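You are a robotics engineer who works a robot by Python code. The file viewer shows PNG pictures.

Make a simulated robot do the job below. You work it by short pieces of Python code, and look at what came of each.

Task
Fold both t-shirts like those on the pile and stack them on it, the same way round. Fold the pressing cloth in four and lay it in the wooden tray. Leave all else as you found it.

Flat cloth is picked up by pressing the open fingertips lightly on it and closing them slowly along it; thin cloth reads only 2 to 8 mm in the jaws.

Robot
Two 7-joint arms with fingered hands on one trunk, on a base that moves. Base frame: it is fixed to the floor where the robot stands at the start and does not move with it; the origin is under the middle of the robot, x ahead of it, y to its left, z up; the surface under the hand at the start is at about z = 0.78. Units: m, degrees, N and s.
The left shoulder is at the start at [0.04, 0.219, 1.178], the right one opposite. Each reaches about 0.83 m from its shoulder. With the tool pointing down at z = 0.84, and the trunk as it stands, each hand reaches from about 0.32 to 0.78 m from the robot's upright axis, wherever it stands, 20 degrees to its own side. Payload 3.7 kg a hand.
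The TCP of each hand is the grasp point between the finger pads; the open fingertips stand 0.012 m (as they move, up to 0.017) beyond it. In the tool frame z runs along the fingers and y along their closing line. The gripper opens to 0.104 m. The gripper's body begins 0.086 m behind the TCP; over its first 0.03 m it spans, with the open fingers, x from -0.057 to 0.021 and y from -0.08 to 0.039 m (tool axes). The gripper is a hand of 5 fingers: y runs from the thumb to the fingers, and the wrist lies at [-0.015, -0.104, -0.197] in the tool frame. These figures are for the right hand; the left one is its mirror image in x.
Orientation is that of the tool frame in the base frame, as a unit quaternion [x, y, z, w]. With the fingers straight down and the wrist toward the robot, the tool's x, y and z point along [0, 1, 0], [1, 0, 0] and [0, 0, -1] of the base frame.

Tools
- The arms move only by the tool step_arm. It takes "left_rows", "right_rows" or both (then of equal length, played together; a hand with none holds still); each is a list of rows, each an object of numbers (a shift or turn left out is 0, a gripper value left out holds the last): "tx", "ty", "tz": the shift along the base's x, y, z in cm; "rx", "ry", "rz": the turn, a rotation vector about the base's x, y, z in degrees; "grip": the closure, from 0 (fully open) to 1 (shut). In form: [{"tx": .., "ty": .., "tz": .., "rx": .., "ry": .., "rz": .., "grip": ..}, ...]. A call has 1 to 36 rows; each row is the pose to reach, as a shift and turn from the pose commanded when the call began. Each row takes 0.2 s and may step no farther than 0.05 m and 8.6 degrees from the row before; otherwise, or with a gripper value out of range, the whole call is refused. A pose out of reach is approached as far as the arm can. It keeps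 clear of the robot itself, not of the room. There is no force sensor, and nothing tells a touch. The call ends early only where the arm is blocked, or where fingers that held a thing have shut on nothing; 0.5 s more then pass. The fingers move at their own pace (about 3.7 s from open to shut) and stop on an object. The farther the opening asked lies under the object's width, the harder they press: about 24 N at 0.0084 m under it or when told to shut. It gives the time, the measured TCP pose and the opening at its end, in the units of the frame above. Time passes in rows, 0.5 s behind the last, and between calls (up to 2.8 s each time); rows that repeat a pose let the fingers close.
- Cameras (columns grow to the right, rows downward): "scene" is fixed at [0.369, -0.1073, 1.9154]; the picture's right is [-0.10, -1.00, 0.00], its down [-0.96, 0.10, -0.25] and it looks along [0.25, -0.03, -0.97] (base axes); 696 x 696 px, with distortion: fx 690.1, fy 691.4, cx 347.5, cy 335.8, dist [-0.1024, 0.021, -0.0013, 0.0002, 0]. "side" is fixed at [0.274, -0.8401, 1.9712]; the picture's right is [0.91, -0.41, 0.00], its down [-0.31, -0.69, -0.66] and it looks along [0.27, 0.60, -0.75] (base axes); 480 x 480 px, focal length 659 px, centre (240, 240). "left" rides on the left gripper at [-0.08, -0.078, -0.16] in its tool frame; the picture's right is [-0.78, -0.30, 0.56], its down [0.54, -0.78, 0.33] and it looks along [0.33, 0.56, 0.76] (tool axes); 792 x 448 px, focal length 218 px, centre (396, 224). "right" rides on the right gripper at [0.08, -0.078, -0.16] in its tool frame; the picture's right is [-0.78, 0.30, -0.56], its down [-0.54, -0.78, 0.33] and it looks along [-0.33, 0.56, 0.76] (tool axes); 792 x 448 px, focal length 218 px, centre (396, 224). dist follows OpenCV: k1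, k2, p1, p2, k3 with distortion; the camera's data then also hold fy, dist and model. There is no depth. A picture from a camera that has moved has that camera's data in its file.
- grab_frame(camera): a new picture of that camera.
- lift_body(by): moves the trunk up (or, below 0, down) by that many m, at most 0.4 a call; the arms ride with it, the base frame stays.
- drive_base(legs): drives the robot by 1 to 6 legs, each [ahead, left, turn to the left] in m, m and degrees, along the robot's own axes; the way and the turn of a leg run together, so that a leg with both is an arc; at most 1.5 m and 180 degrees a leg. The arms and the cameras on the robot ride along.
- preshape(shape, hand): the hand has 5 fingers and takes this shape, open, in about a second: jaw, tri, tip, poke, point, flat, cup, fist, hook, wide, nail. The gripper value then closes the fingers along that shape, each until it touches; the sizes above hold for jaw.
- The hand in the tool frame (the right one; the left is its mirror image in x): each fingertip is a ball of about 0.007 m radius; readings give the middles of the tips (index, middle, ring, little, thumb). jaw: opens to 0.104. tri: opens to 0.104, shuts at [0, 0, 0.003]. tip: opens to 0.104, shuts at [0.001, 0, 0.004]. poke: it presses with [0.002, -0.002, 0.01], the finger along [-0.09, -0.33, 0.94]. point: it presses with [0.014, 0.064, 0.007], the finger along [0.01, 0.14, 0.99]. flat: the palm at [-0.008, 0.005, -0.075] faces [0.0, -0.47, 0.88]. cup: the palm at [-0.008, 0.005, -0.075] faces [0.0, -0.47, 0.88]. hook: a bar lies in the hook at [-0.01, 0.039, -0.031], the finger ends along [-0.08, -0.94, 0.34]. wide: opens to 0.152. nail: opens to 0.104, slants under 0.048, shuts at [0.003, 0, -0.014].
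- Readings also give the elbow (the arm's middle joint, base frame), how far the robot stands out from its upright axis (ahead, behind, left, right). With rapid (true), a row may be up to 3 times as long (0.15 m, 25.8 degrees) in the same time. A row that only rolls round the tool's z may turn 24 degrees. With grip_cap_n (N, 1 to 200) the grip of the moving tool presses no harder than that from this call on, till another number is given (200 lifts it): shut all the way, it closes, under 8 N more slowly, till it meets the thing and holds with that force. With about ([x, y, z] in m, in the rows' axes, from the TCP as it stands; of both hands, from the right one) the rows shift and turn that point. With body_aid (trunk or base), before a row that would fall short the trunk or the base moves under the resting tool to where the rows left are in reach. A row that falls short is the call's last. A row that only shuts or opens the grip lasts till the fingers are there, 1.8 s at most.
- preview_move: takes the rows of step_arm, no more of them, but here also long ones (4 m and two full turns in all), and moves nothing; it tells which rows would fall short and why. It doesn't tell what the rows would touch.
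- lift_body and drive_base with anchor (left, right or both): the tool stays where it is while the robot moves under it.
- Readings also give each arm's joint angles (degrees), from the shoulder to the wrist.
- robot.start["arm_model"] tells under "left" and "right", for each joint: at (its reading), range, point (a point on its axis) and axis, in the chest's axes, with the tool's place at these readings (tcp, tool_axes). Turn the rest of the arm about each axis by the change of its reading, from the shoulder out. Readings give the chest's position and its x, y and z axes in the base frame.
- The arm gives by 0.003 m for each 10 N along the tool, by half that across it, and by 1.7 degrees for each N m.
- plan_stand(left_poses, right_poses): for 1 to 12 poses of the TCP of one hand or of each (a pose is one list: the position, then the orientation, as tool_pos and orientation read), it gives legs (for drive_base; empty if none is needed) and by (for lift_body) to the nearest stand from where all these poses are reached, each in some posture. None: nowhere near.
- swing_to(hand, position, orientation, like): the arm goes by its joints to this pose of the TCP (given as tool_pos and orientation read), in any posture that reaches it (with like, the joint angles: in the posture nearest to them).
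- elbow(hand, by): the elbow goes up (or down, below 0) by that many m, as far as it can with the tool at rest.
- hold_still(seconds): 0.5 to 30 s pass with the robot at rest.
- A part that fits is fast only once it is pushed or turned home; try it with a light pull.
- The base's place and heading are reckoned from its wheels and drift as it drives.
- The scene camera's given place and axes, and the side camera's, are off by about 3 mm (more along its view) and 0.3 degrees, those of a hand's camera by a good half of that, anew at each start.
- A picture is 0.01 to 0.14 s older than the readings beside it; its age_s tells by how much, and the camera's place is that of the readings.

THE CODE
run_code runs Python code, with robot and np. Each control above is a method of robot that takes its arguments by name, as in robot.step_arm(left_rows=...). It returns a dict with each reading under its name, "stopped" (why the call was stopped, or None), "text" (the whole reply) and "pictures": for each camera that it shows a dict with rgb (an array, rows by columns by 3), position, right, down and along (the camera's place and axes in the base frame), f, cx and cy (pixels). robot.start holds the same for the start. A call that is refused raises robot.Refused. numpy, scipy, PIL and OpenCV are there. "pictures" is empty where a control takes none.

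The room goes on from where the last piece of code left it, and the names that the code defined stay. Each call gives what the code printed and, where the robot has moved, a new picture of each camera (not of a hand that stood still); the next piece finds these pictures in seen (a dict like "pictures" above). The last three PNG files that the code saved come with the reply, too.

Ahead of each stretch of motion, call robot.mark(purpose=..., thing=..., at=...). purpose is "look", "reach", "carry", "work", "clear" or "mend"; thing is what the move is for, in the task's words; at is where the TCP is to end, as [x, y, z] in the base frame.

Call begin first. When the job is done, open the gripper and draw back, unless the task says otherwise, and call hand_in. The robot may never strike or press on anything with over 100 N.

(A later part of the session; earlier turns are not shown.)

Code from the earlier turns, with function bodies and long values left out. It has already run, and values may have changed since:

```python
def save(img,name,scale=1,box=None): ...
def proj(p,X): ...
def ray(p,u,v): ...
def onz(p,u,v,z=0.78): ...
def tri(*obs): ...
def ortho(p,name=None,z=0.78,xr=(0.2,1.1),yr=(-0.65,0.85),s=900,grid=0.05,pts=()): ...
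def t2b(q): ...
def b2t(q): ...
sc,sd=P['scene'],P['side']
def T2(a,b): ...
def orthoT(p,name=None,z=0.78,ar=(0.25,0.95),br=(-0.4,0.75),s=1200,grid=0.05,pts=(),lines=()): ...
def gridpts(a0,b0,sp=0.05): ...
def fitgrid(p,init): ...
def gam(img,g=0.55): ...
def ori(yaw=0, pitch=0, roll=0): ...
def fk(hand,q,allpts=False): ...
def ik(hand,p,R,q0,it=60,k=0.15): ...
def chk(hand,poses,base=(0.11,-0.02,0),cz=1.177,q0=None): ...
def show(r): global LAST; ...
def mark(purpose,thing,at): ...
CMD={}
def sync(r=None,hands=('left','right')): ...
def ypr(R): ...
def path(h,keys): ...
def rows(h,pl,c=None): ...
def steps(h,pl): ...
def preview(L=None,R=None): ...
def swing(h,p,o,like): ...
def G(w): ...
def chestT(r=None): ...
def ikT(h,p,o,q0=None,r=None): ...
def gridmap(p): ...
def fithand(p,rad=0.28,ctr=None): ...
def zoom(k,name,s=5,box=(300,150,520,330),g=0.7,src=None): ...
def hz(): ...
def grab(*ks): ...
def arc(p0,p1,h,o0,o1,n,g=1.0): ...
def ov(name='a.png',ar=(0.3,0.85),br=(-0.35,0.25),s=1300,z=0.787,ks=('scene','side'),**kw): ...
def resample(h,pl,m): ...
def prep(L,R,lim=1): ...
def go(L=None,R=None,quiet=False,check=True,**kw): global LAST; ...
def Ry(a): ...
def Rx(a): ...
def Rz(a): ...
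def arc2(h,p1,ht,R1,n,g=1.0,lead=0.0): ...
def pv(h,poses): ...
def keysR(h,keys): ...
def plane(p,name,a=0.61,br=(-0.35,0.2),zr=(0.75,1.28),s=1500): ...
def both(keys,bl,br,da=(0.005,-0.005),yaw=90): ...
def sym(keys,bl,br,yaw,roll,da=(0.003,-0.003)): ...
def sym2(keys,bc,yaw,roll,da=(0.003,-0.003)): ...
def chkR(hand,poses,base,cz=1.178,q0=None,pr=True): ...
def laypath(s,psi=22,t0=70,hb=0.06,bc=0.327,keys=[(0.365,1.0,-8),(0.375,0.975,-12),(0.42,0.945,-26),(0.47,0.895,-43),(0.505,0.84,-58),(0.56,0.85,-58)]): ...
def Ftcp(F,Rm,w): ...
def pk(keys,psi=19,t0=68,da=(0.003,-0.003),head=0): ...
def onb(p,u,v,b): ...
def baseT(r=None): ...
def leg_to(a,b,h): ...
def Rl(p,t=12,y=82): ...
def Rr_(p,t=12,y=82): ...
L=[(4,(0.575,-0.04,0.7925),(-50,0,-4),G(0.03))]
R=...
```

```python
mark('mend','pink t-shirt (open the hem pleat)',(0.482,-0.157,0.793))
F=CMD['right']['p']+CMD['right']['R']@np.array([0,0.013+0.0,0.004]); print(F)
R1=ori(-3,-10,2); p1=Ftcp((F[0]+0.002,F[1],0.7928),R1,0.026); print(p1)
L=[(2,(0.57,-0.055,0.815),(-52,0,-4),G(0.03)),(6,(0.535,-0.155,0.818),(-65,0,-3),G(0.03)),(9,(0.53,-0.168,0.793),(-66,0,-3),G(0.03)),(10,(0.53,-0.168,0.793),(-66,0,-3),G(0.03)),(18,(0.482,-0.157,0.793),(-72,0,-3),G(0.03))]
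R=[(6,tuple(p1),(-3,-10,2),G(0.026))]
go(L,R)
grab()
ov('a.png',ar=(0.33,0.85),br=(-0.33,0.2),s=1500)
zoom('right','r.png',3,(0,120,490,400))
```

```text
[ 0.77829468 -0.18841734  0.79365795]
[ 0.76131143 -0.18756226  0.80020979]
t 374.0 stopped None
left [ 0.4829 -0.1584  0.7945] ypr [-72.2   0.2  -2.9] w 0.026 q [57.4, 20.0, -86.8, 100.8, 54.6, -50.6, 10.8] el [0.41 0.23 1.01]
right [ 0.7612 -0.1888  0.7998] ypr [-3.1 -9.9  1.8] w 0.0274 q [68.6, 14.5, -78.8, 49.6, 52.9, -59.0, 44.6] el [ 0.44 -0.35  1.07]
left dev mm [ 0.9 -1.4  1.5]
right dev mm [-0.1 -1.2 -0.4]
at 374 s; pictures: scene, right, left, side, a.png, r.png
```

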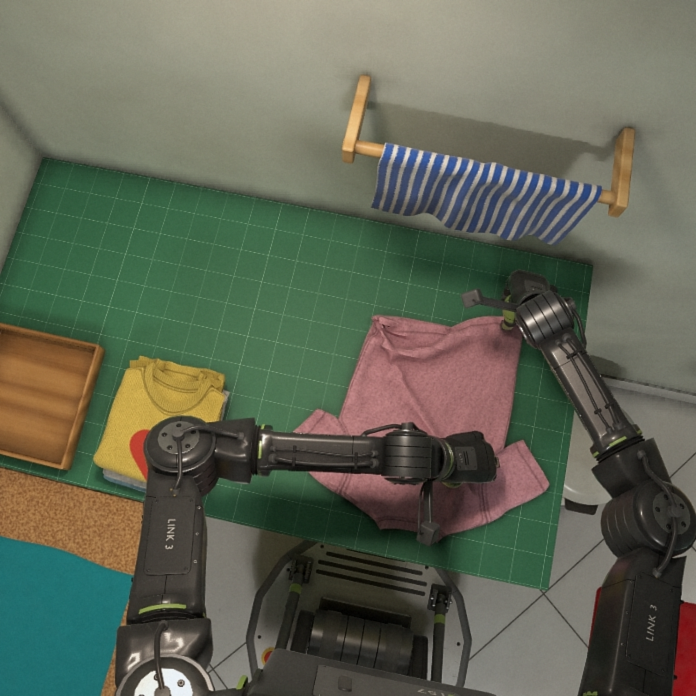

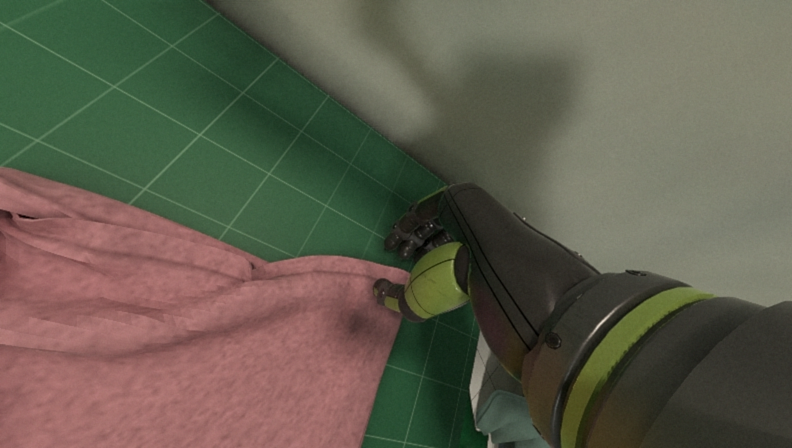

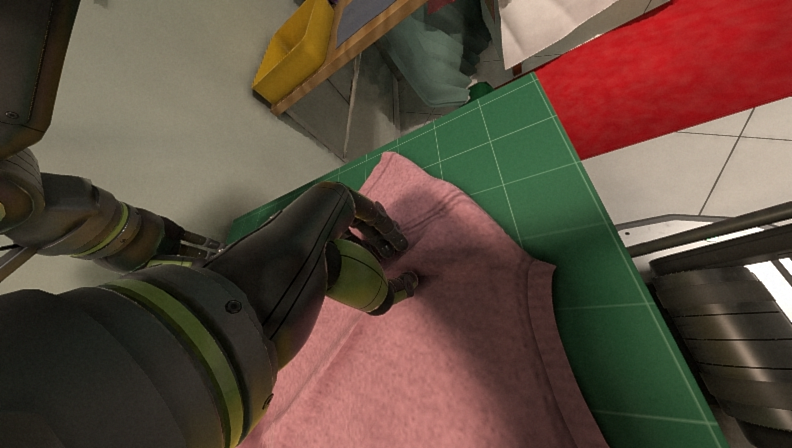

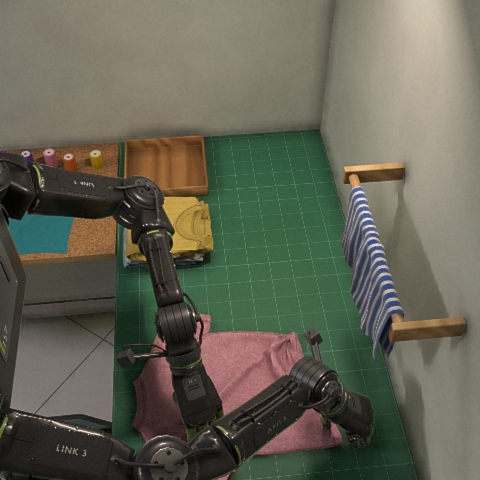

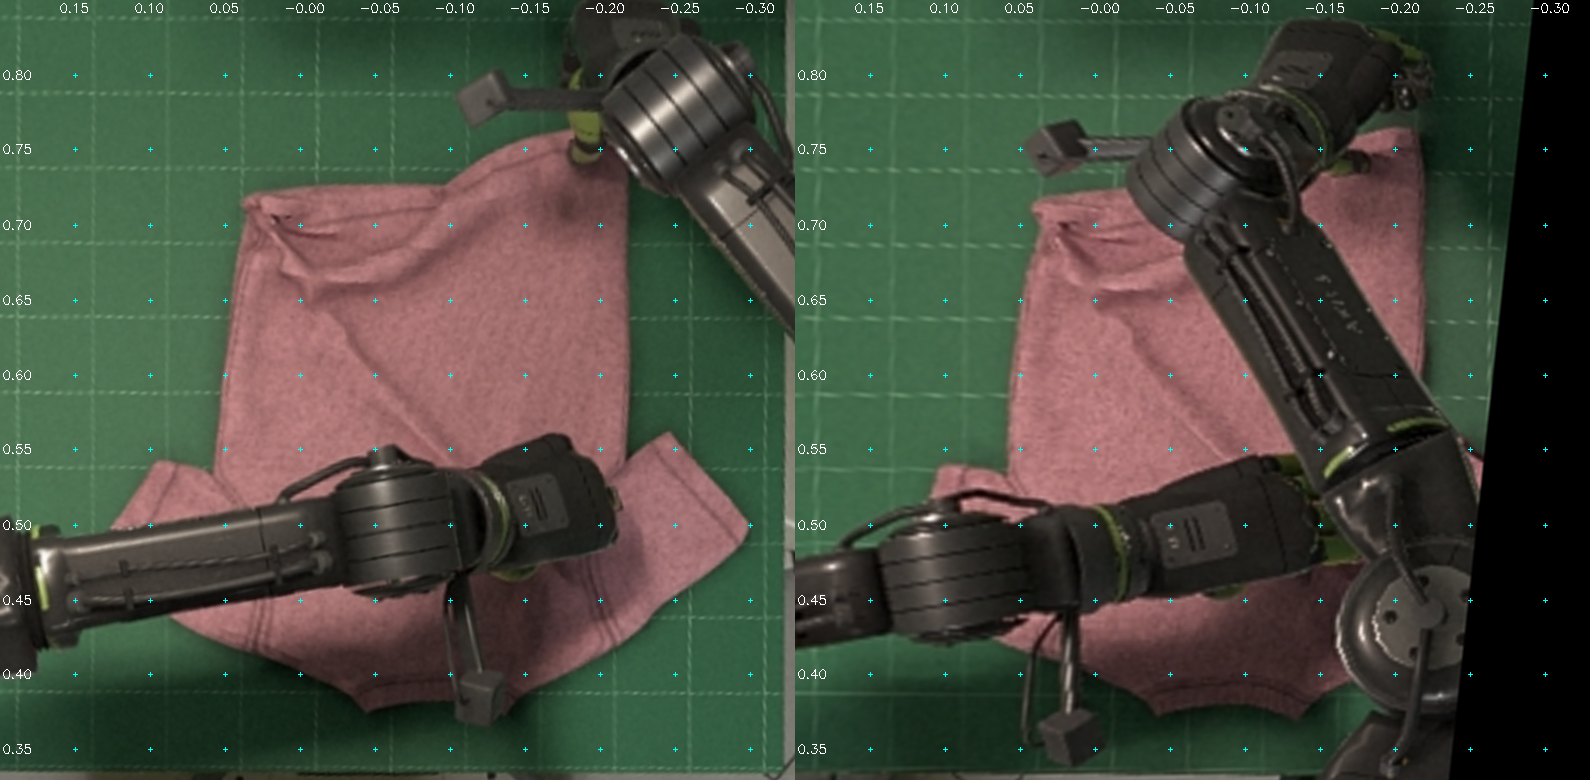

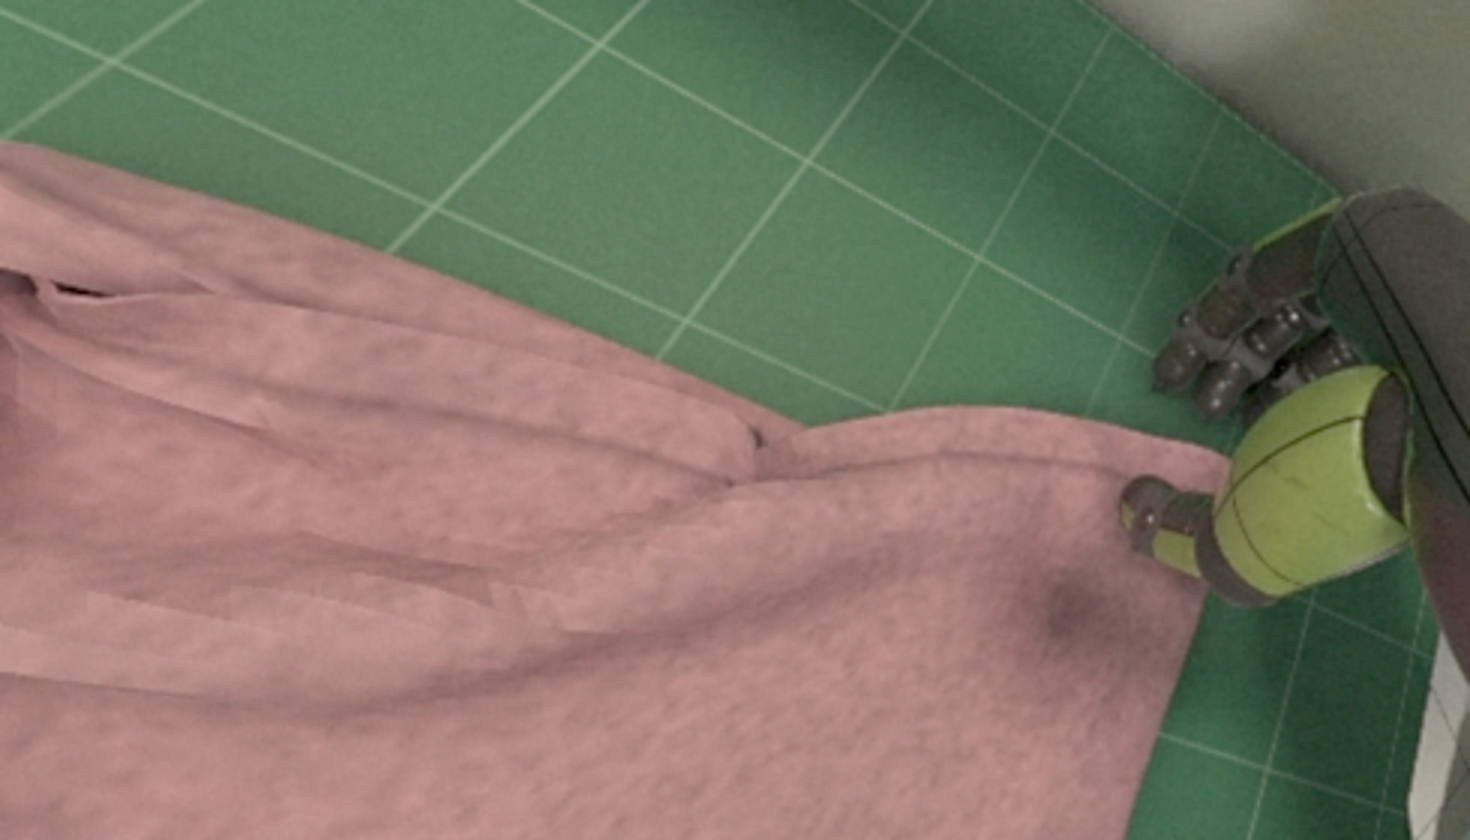

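```python
mark('reach','pink t-shirt (left hem corner)',(0.68,0.015,0.825))
L=[(3,(0.485,-0.145,0.83),(-68,0,-3),G(0.026)),(9,(0.56,0.03,0.86),(-35,0,-3),G(0.018)),(16,(0.675,0.015,0.828),(0,-6,-3),G(0.012))]
R=[(3,(0.75,-0.195,0.835),(0,-6,2),G(0.026)),(10,(0.56,-0.2,0.86),(35,0,3),G(0.03)),(18,(0.475,-0.005,0.825),(68,0,3),G(0.03))]
go(L,R)
grab()
ov('a.png',ar=(0.33,0.85),br=(-0.33,0.2),s=1500)
zoom('left','l.png',5,(300,150,600,350))
```

```text
t 378.2 stopped None
left [0.6749 0.0149 0.8281] ypr [-0.3 -6.1 -2.9] w 0.013 q [60.4, 26.5, -72.3, 85.8, 38.8, -71.8, 59.7] el [0.41 0.27 1.04]
right [ 0.4752 -0.0052  0.8248] ypr [67.9  0.   2.7] w 0.0311 q [63.5, 23.5, -90.5, 108.5, 52.6, -51.6, 22.5] el [ 0.42 -0.4   1.05]
left dev mm [-0.1 -0.1  0.1]
right dev mm [ 0.2 -0.2 -0.2]
at 378 s; pictures: scene, right, left, side, a.png, l.png
```

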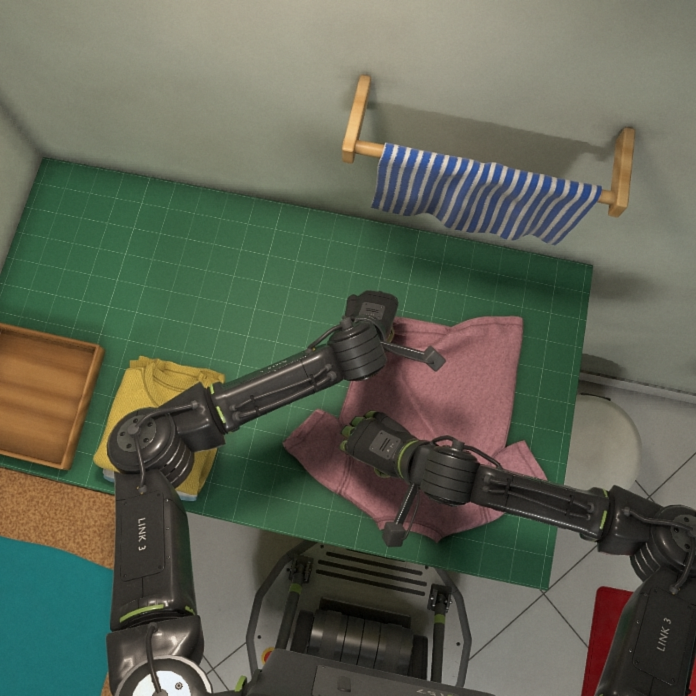

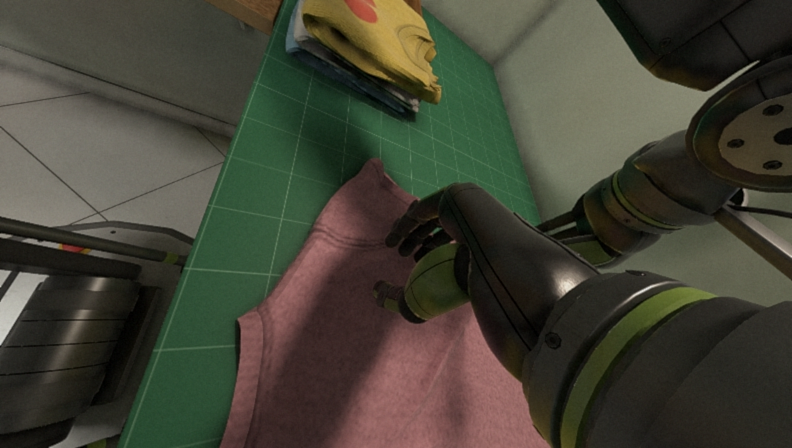

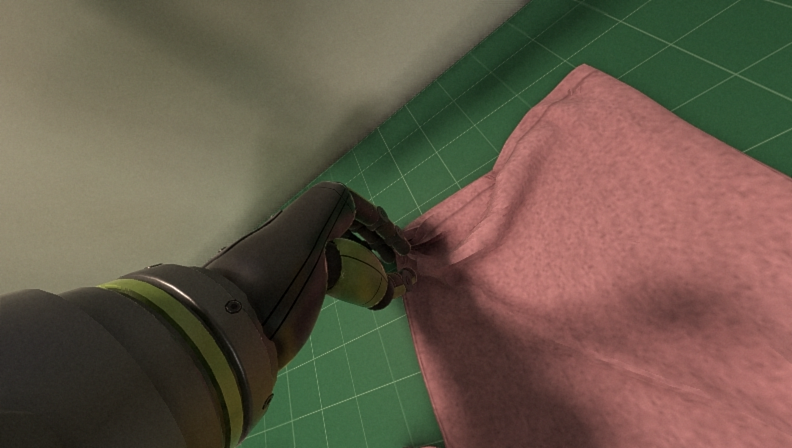

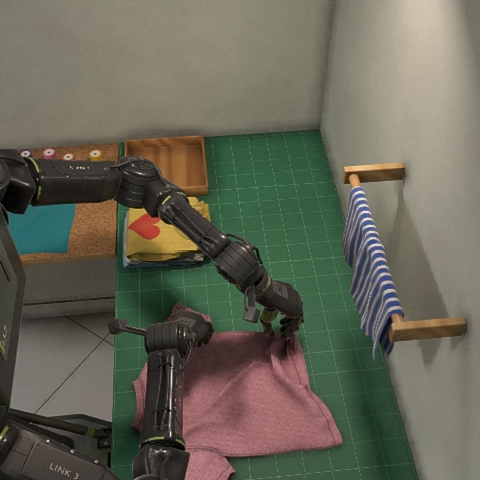

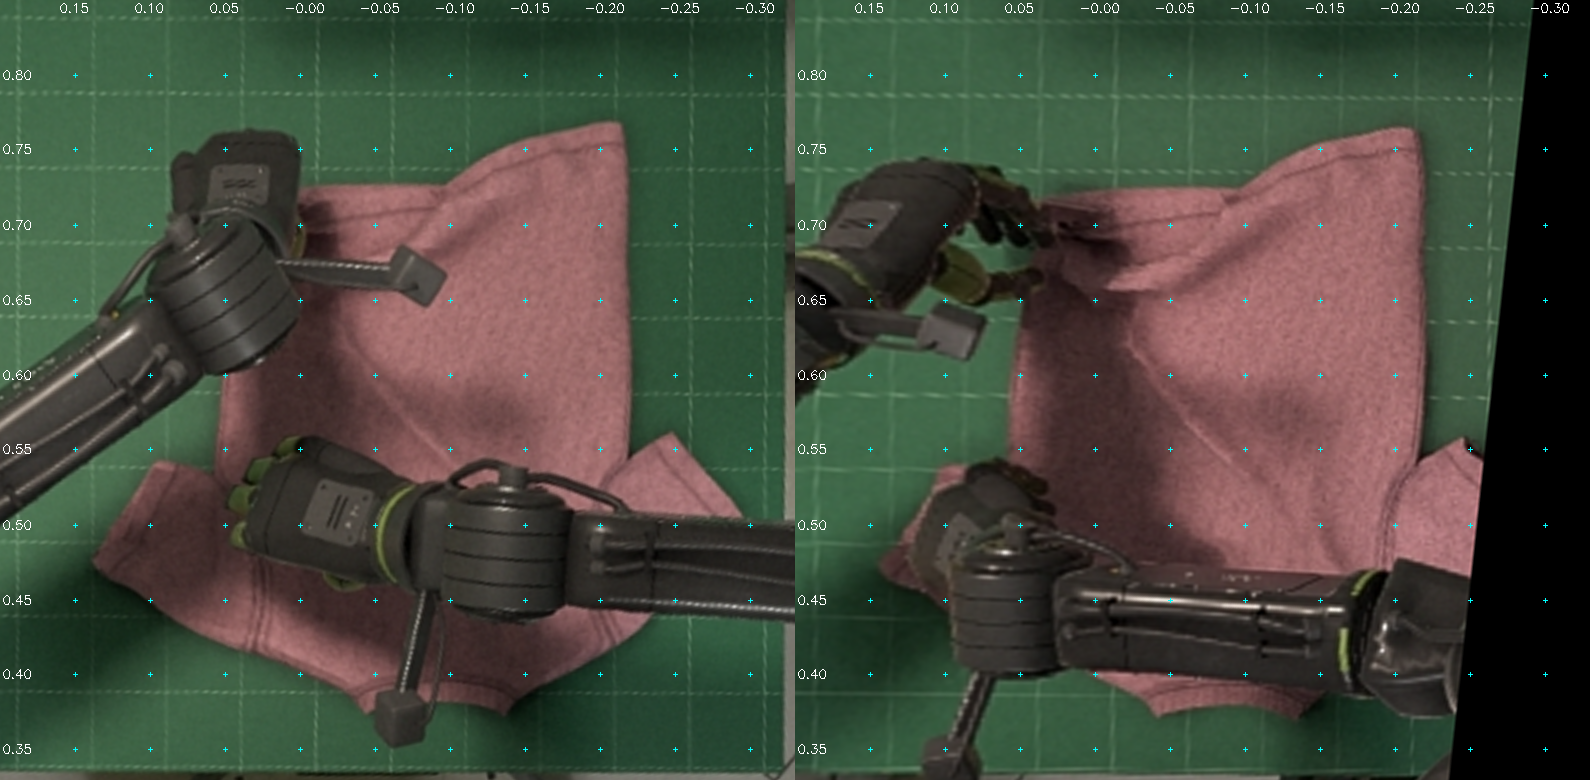

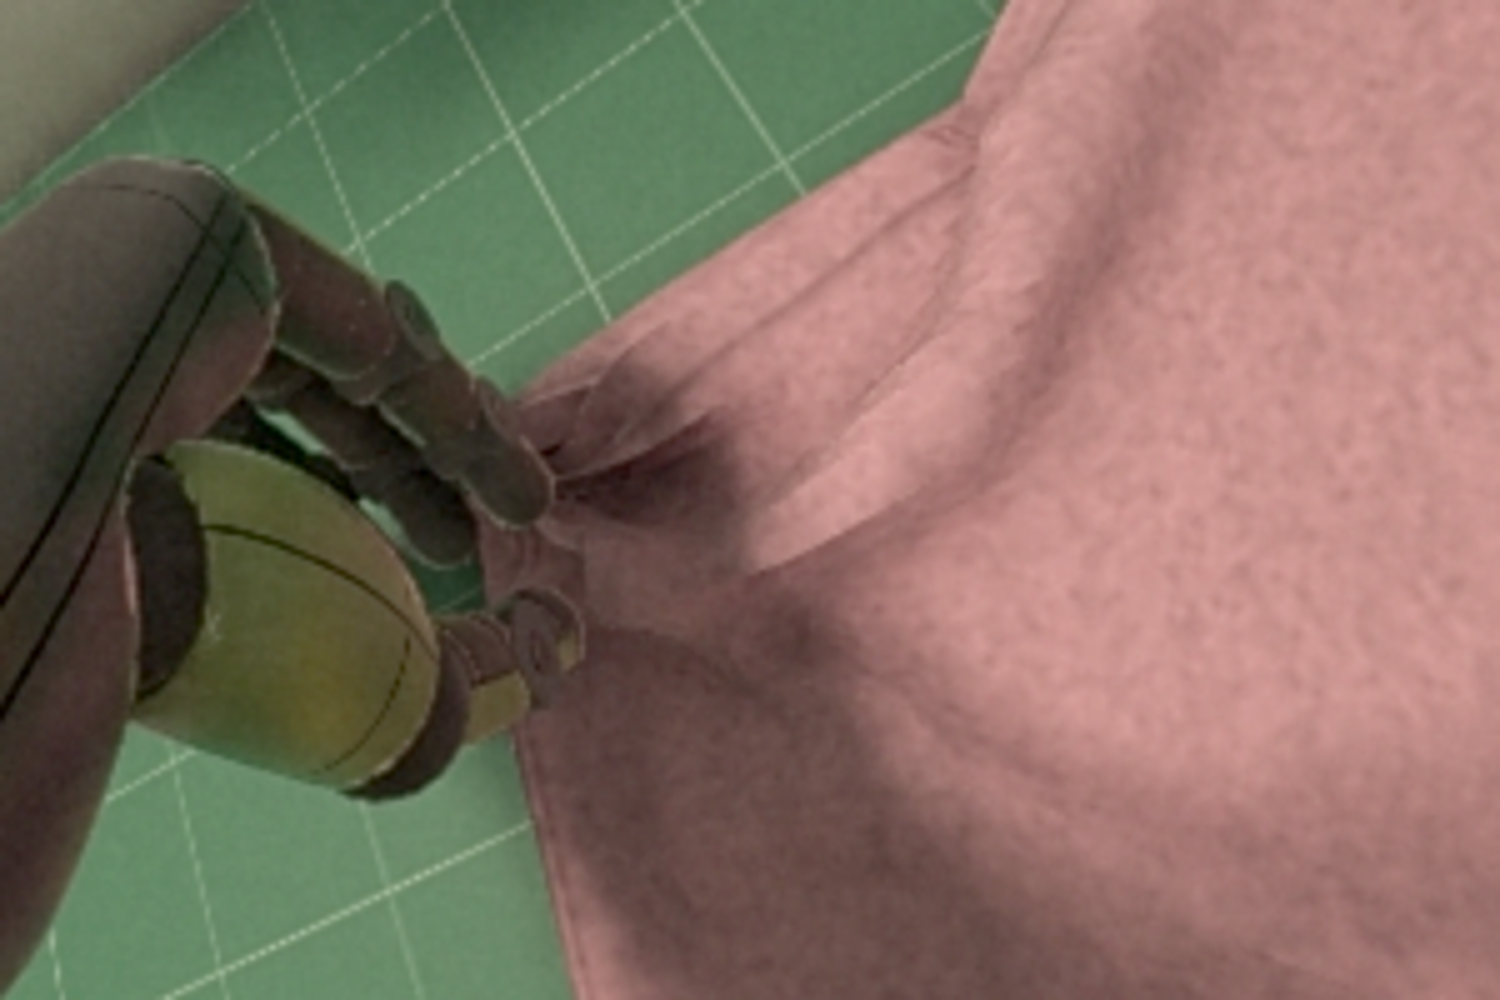

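```python
mark('work','pink t-shirt (smooth the hem)',(0.775,0.048,0.7995))
R=[(3,(0.476,0.0,0.7922),(68,0,3),G(0.03))]
L=[(4,(0.668,0.006,0.8005),(0,-7,-3),G(0.012)),(9,(0.71,0.018,0.7995),(4,-7,-3),G(0.012)),(17,(0.775,0.048,0.7990),(8,-6,-3),G(0.012))]
go(L,R)
grab()
ov('a.png',ar=(0.33,0.85),br=(-0.33,0.2),s=1500)
zoom('left','l.png',4,(300,150,700,448))
```

```text
t 382.2 stopped None
left [0.7759 0.0478 0.7989] ypr [ 7.6 -6.2 -3.2] w 0.0119 q [64.5, 14.0, -70.0, 49.5, 42.3, -59.2, 48.3] el [0.43 0.2  1.05]
right [4.766e-01 4.000e-04 7.942e-01] ypr [68.   0.2  2.8] w 0.0245 q [60.4, 22.1, -91.7, 104.5, 49.9, -48.6, 21.2] el [ 0.41 -0.39  1.03]
left dev mm [ 0.9 -0.2 -0.1]
right dev mm [0.6 0.4 2. ]
at 382 s; pictures: scene, right, left, side, a.png, l.png
```

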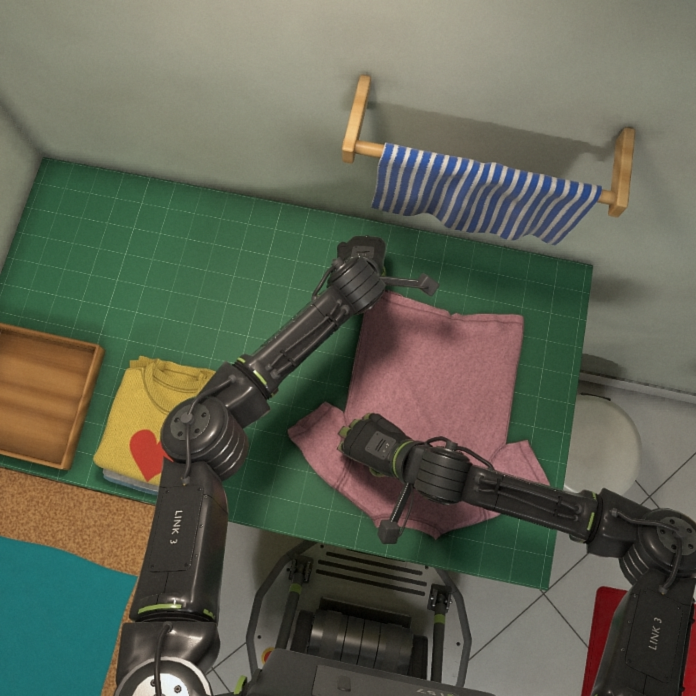

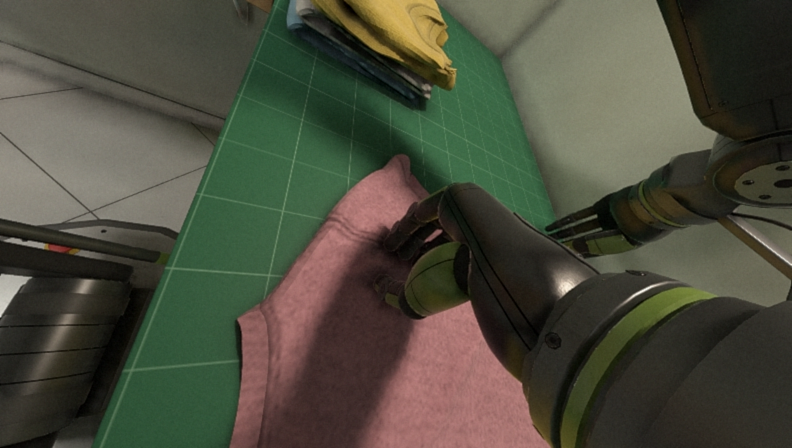

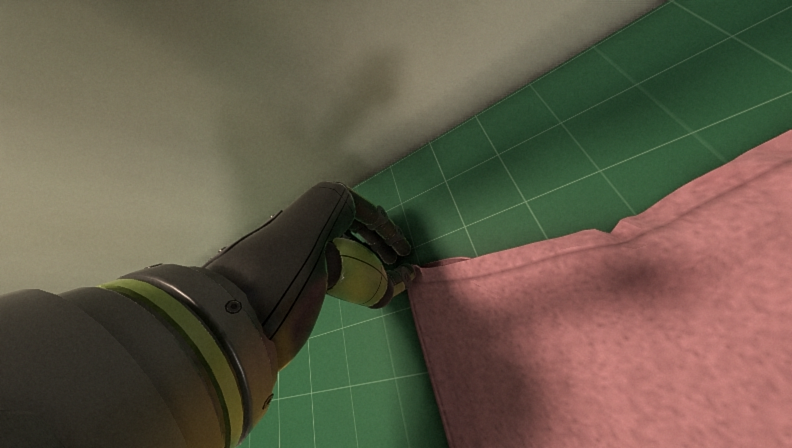

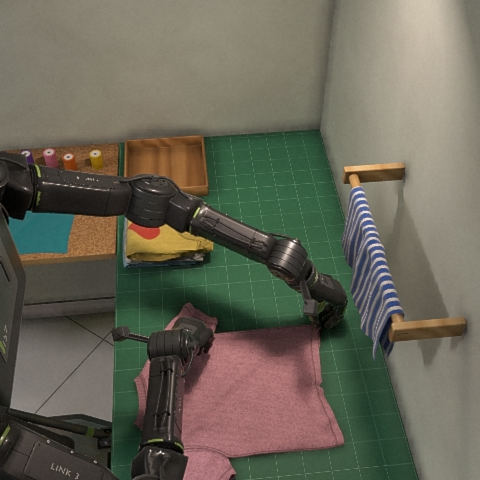

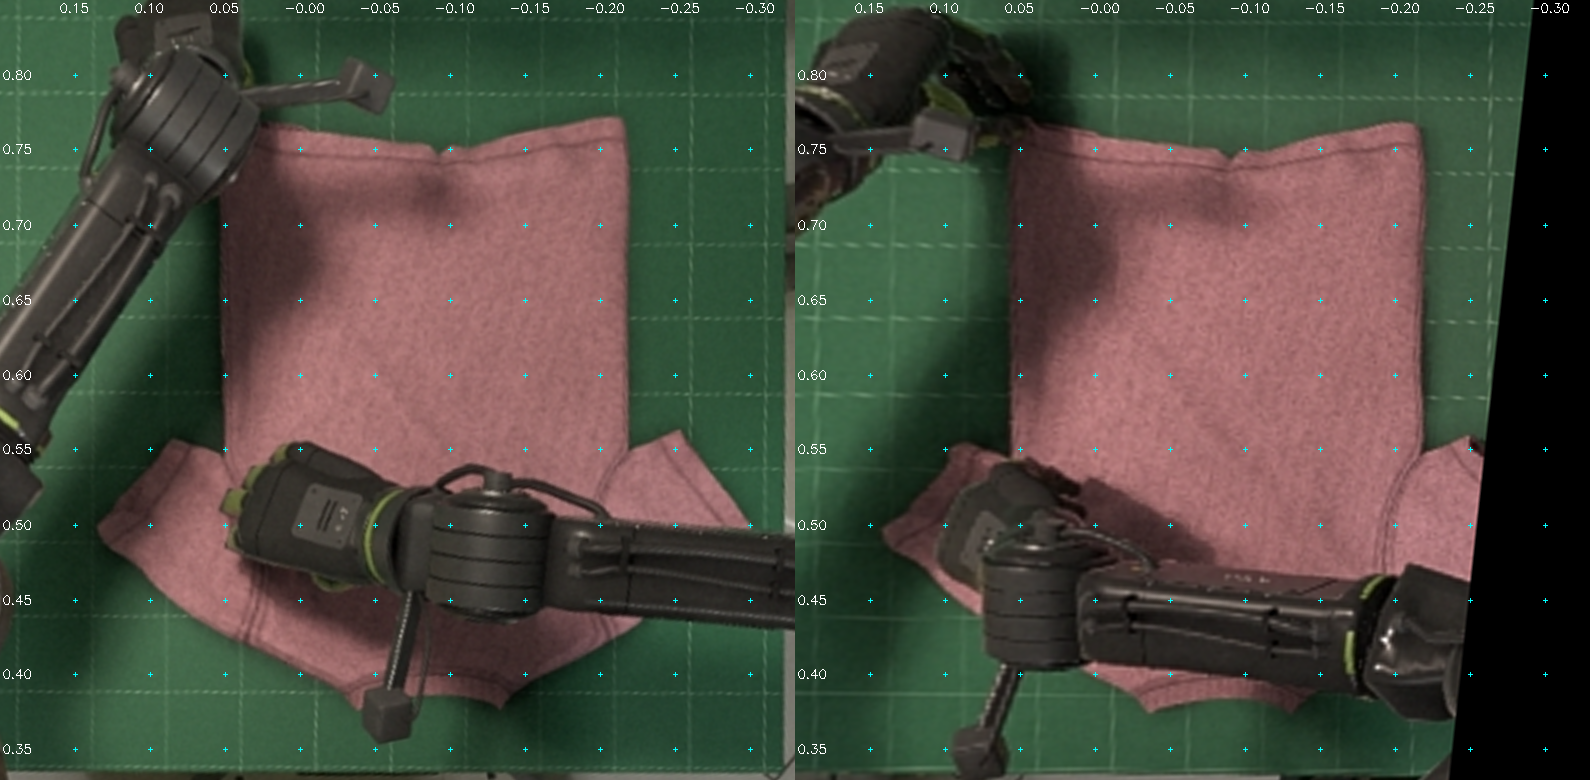

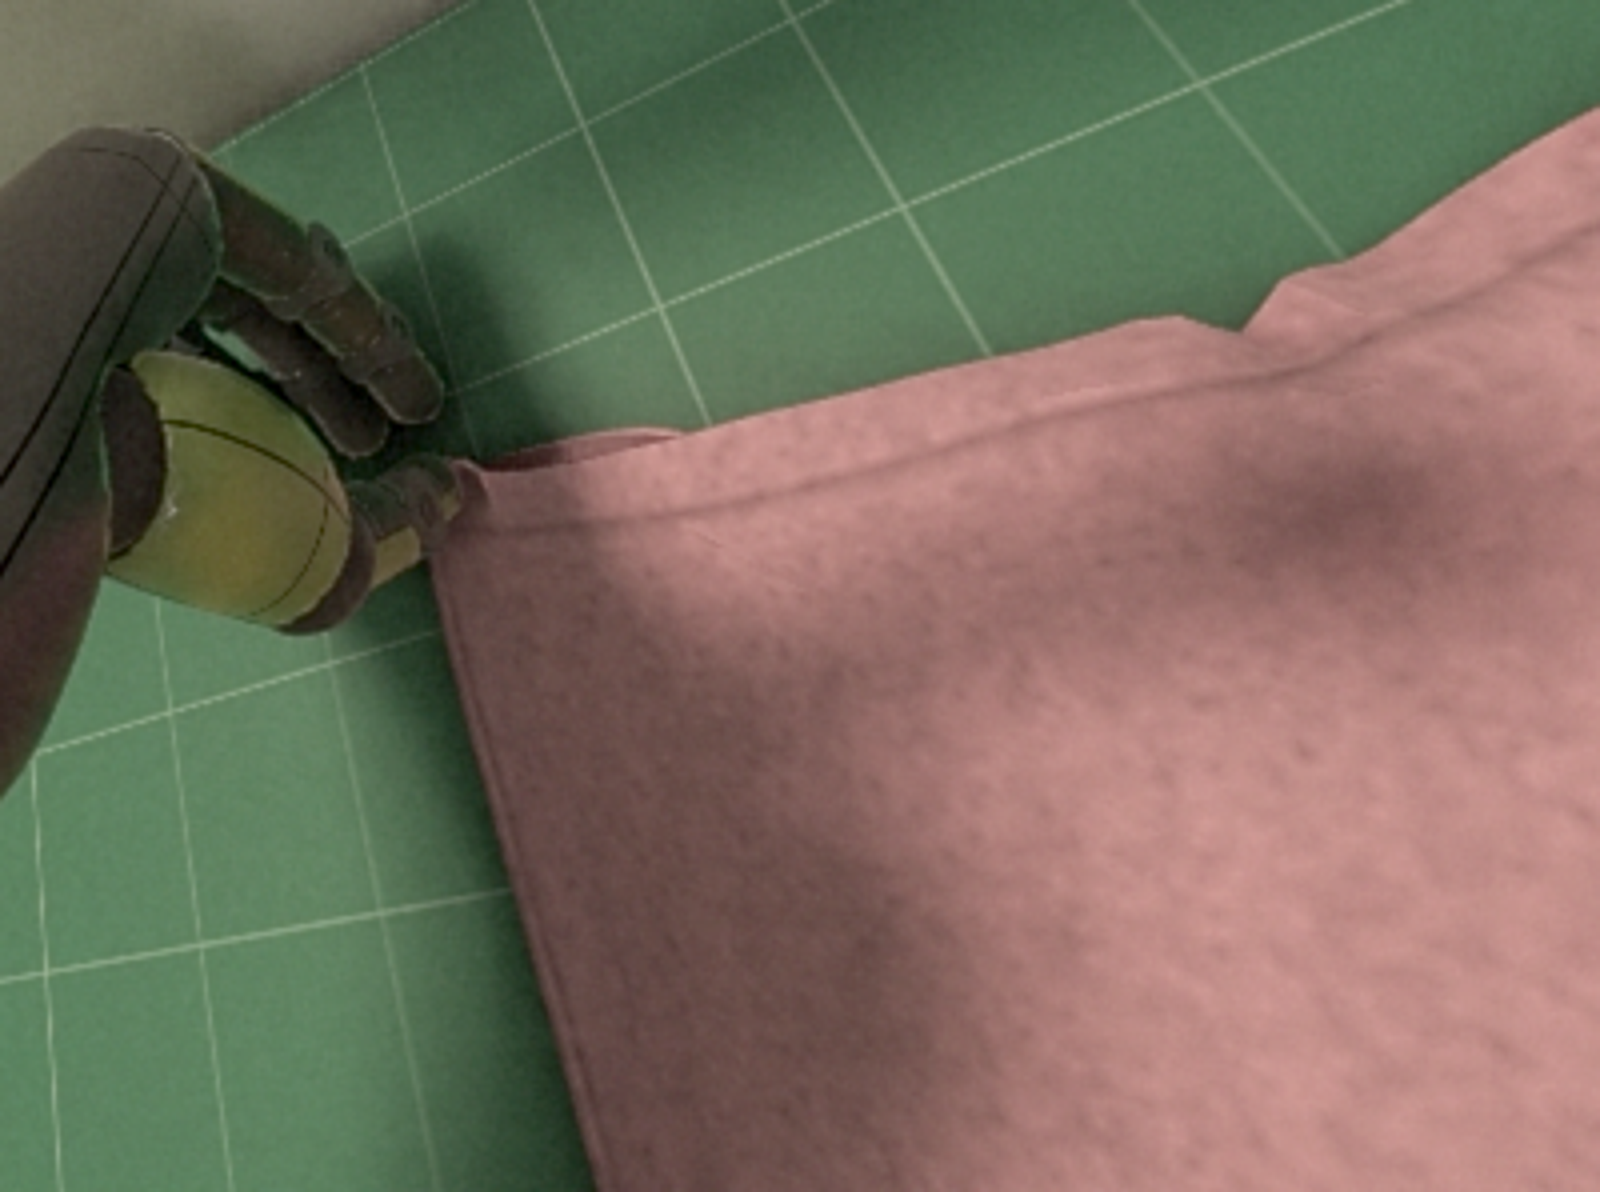

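```python
orthoT(sc,'s0.png',z=0.787,ar=(0.25,0.95),br=(-0.4,0.75),s=1300)
ov('a.png',ar=(0.35,0.8),br=(-0.33,0.17),s=1800,ks=('scene',))
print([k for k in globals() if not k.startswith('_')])
```

```text
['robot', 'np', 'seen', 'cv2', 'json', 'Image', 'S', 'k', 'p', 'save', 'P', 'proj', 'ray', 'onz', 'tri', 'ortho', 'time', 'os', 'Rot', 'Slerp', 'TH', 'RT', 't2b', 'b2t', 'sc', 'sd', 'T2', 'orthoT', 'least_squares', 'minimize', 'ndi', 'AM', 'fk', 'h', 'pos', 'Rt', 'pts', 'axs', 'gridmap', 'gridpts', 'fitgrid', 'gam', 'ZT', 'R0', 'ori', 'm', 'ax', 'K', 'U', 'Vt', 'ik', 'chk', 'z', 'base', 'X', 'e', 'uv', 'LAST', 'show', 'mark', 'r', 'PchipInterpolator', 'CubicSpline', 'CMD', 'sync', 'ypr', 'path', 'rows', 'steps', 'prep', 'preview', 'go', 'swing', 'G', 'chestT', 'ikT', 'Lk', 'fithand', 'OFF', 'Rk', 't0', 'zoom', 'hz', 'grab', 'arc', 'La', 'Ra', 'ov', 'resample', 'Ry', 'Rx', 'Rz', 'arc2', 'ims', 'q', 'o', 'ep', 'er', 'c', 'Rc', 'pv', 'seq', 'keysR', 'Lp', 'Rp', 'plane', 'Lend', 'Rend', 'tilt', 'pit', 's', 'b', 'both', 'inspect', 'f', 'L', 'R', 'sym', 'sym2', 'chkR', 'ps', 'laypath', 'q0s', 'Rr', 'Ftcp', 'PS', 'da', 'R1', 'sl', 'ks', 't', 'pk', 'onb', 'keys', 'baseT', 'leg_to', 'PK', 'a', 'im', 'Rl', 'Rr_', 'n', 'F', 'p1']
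at 382 s; pictures: s0.png, a.png
```

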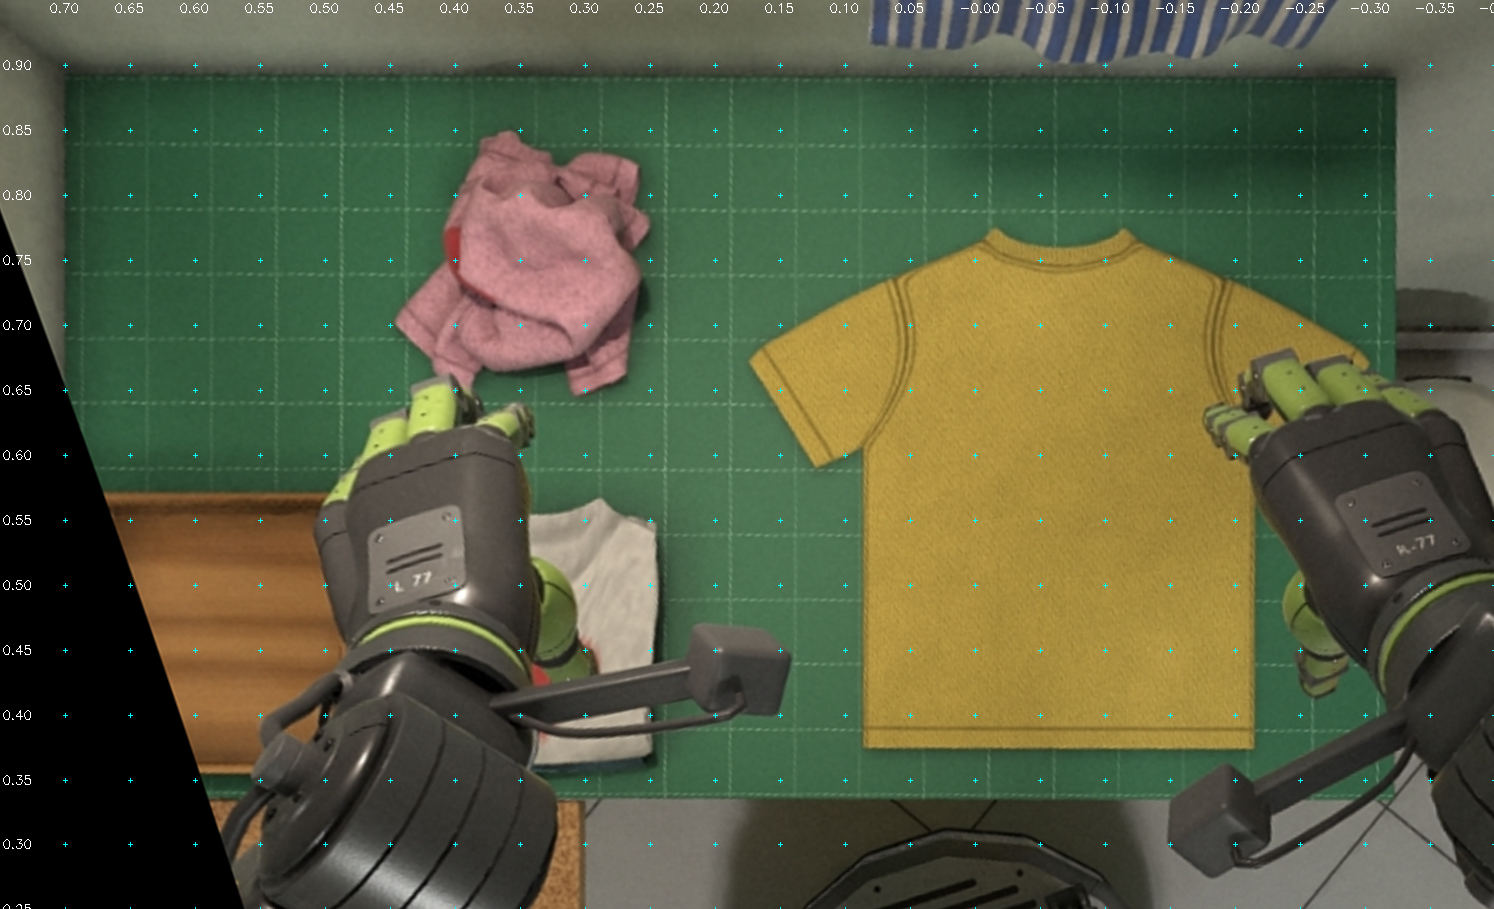

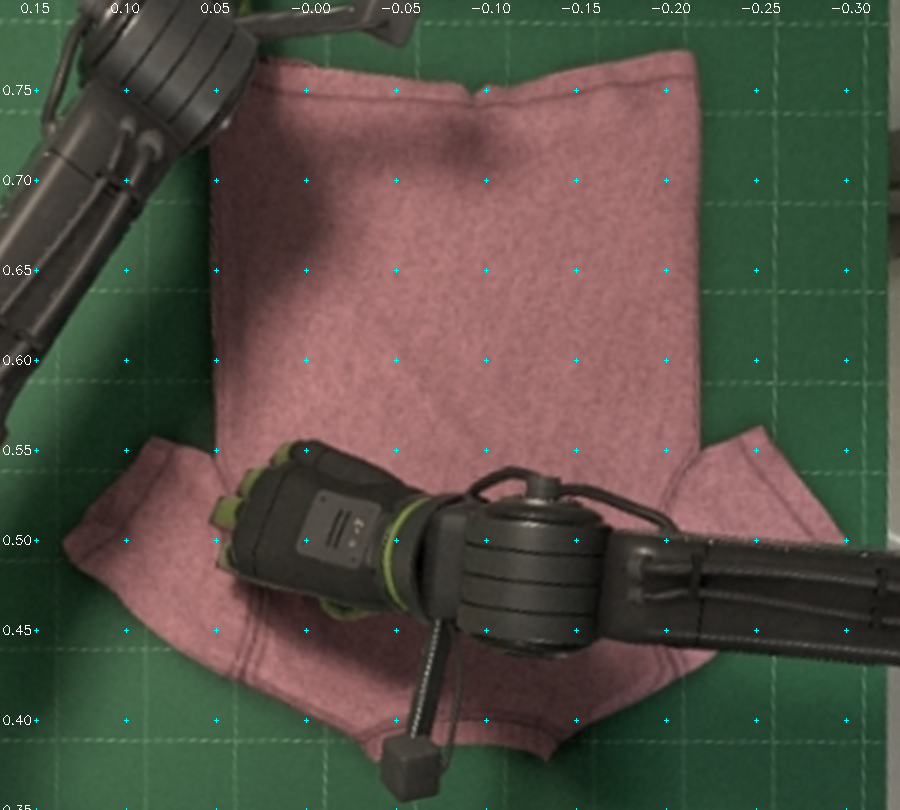

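```python
mark('reach','pink t-shirt (left sleeve and hem corner)',(0.496,0.088,0.81))
Lk_=keysR('left',[(3,(0.775,0.05,0.825),ori(0,-5,-3),G(0.016)),(13,(0.738,0.0255,0.812),Rl(2,8,76),G(0.028))])
Rk_=keysR('right',[(3,(0.478,0.005,0.822),ori(72,-1,2),G(0.03)),(13,(0.496,0.088,0.812),ori(92,-6,0),G(0.036))])
go(Lk_,Rk_)
grab()
ov('a.png',ar=(0.33,0.85),br=(-0.33,0.2),s=1500)
hz()
```

```text
t 386.5 stopped None
left [0.7382 0.026  0.8115] ypr [-76.3   4.1   8. ] w 0.0267 q [61.1, 19.6, -60.3, 48.3, 90.7, -57.0, -67.0] el [0.42 0.24 1.04]
right [0.4958 0.0873 0.8118] ypr [92.  -5.8  0.1] w 0.0349 q [68.8, 1.3, -93.0, 80.1, 77.0, -52.6, -14.5] el [ 0.44 -0.28  1.06]
left dev mm [ 0.2  0.5 -0.5]
right dev mm [-0.2 -0.7 -0.2]
at 387 s; pictures: scene, right, left, side, a.png, h.png
```

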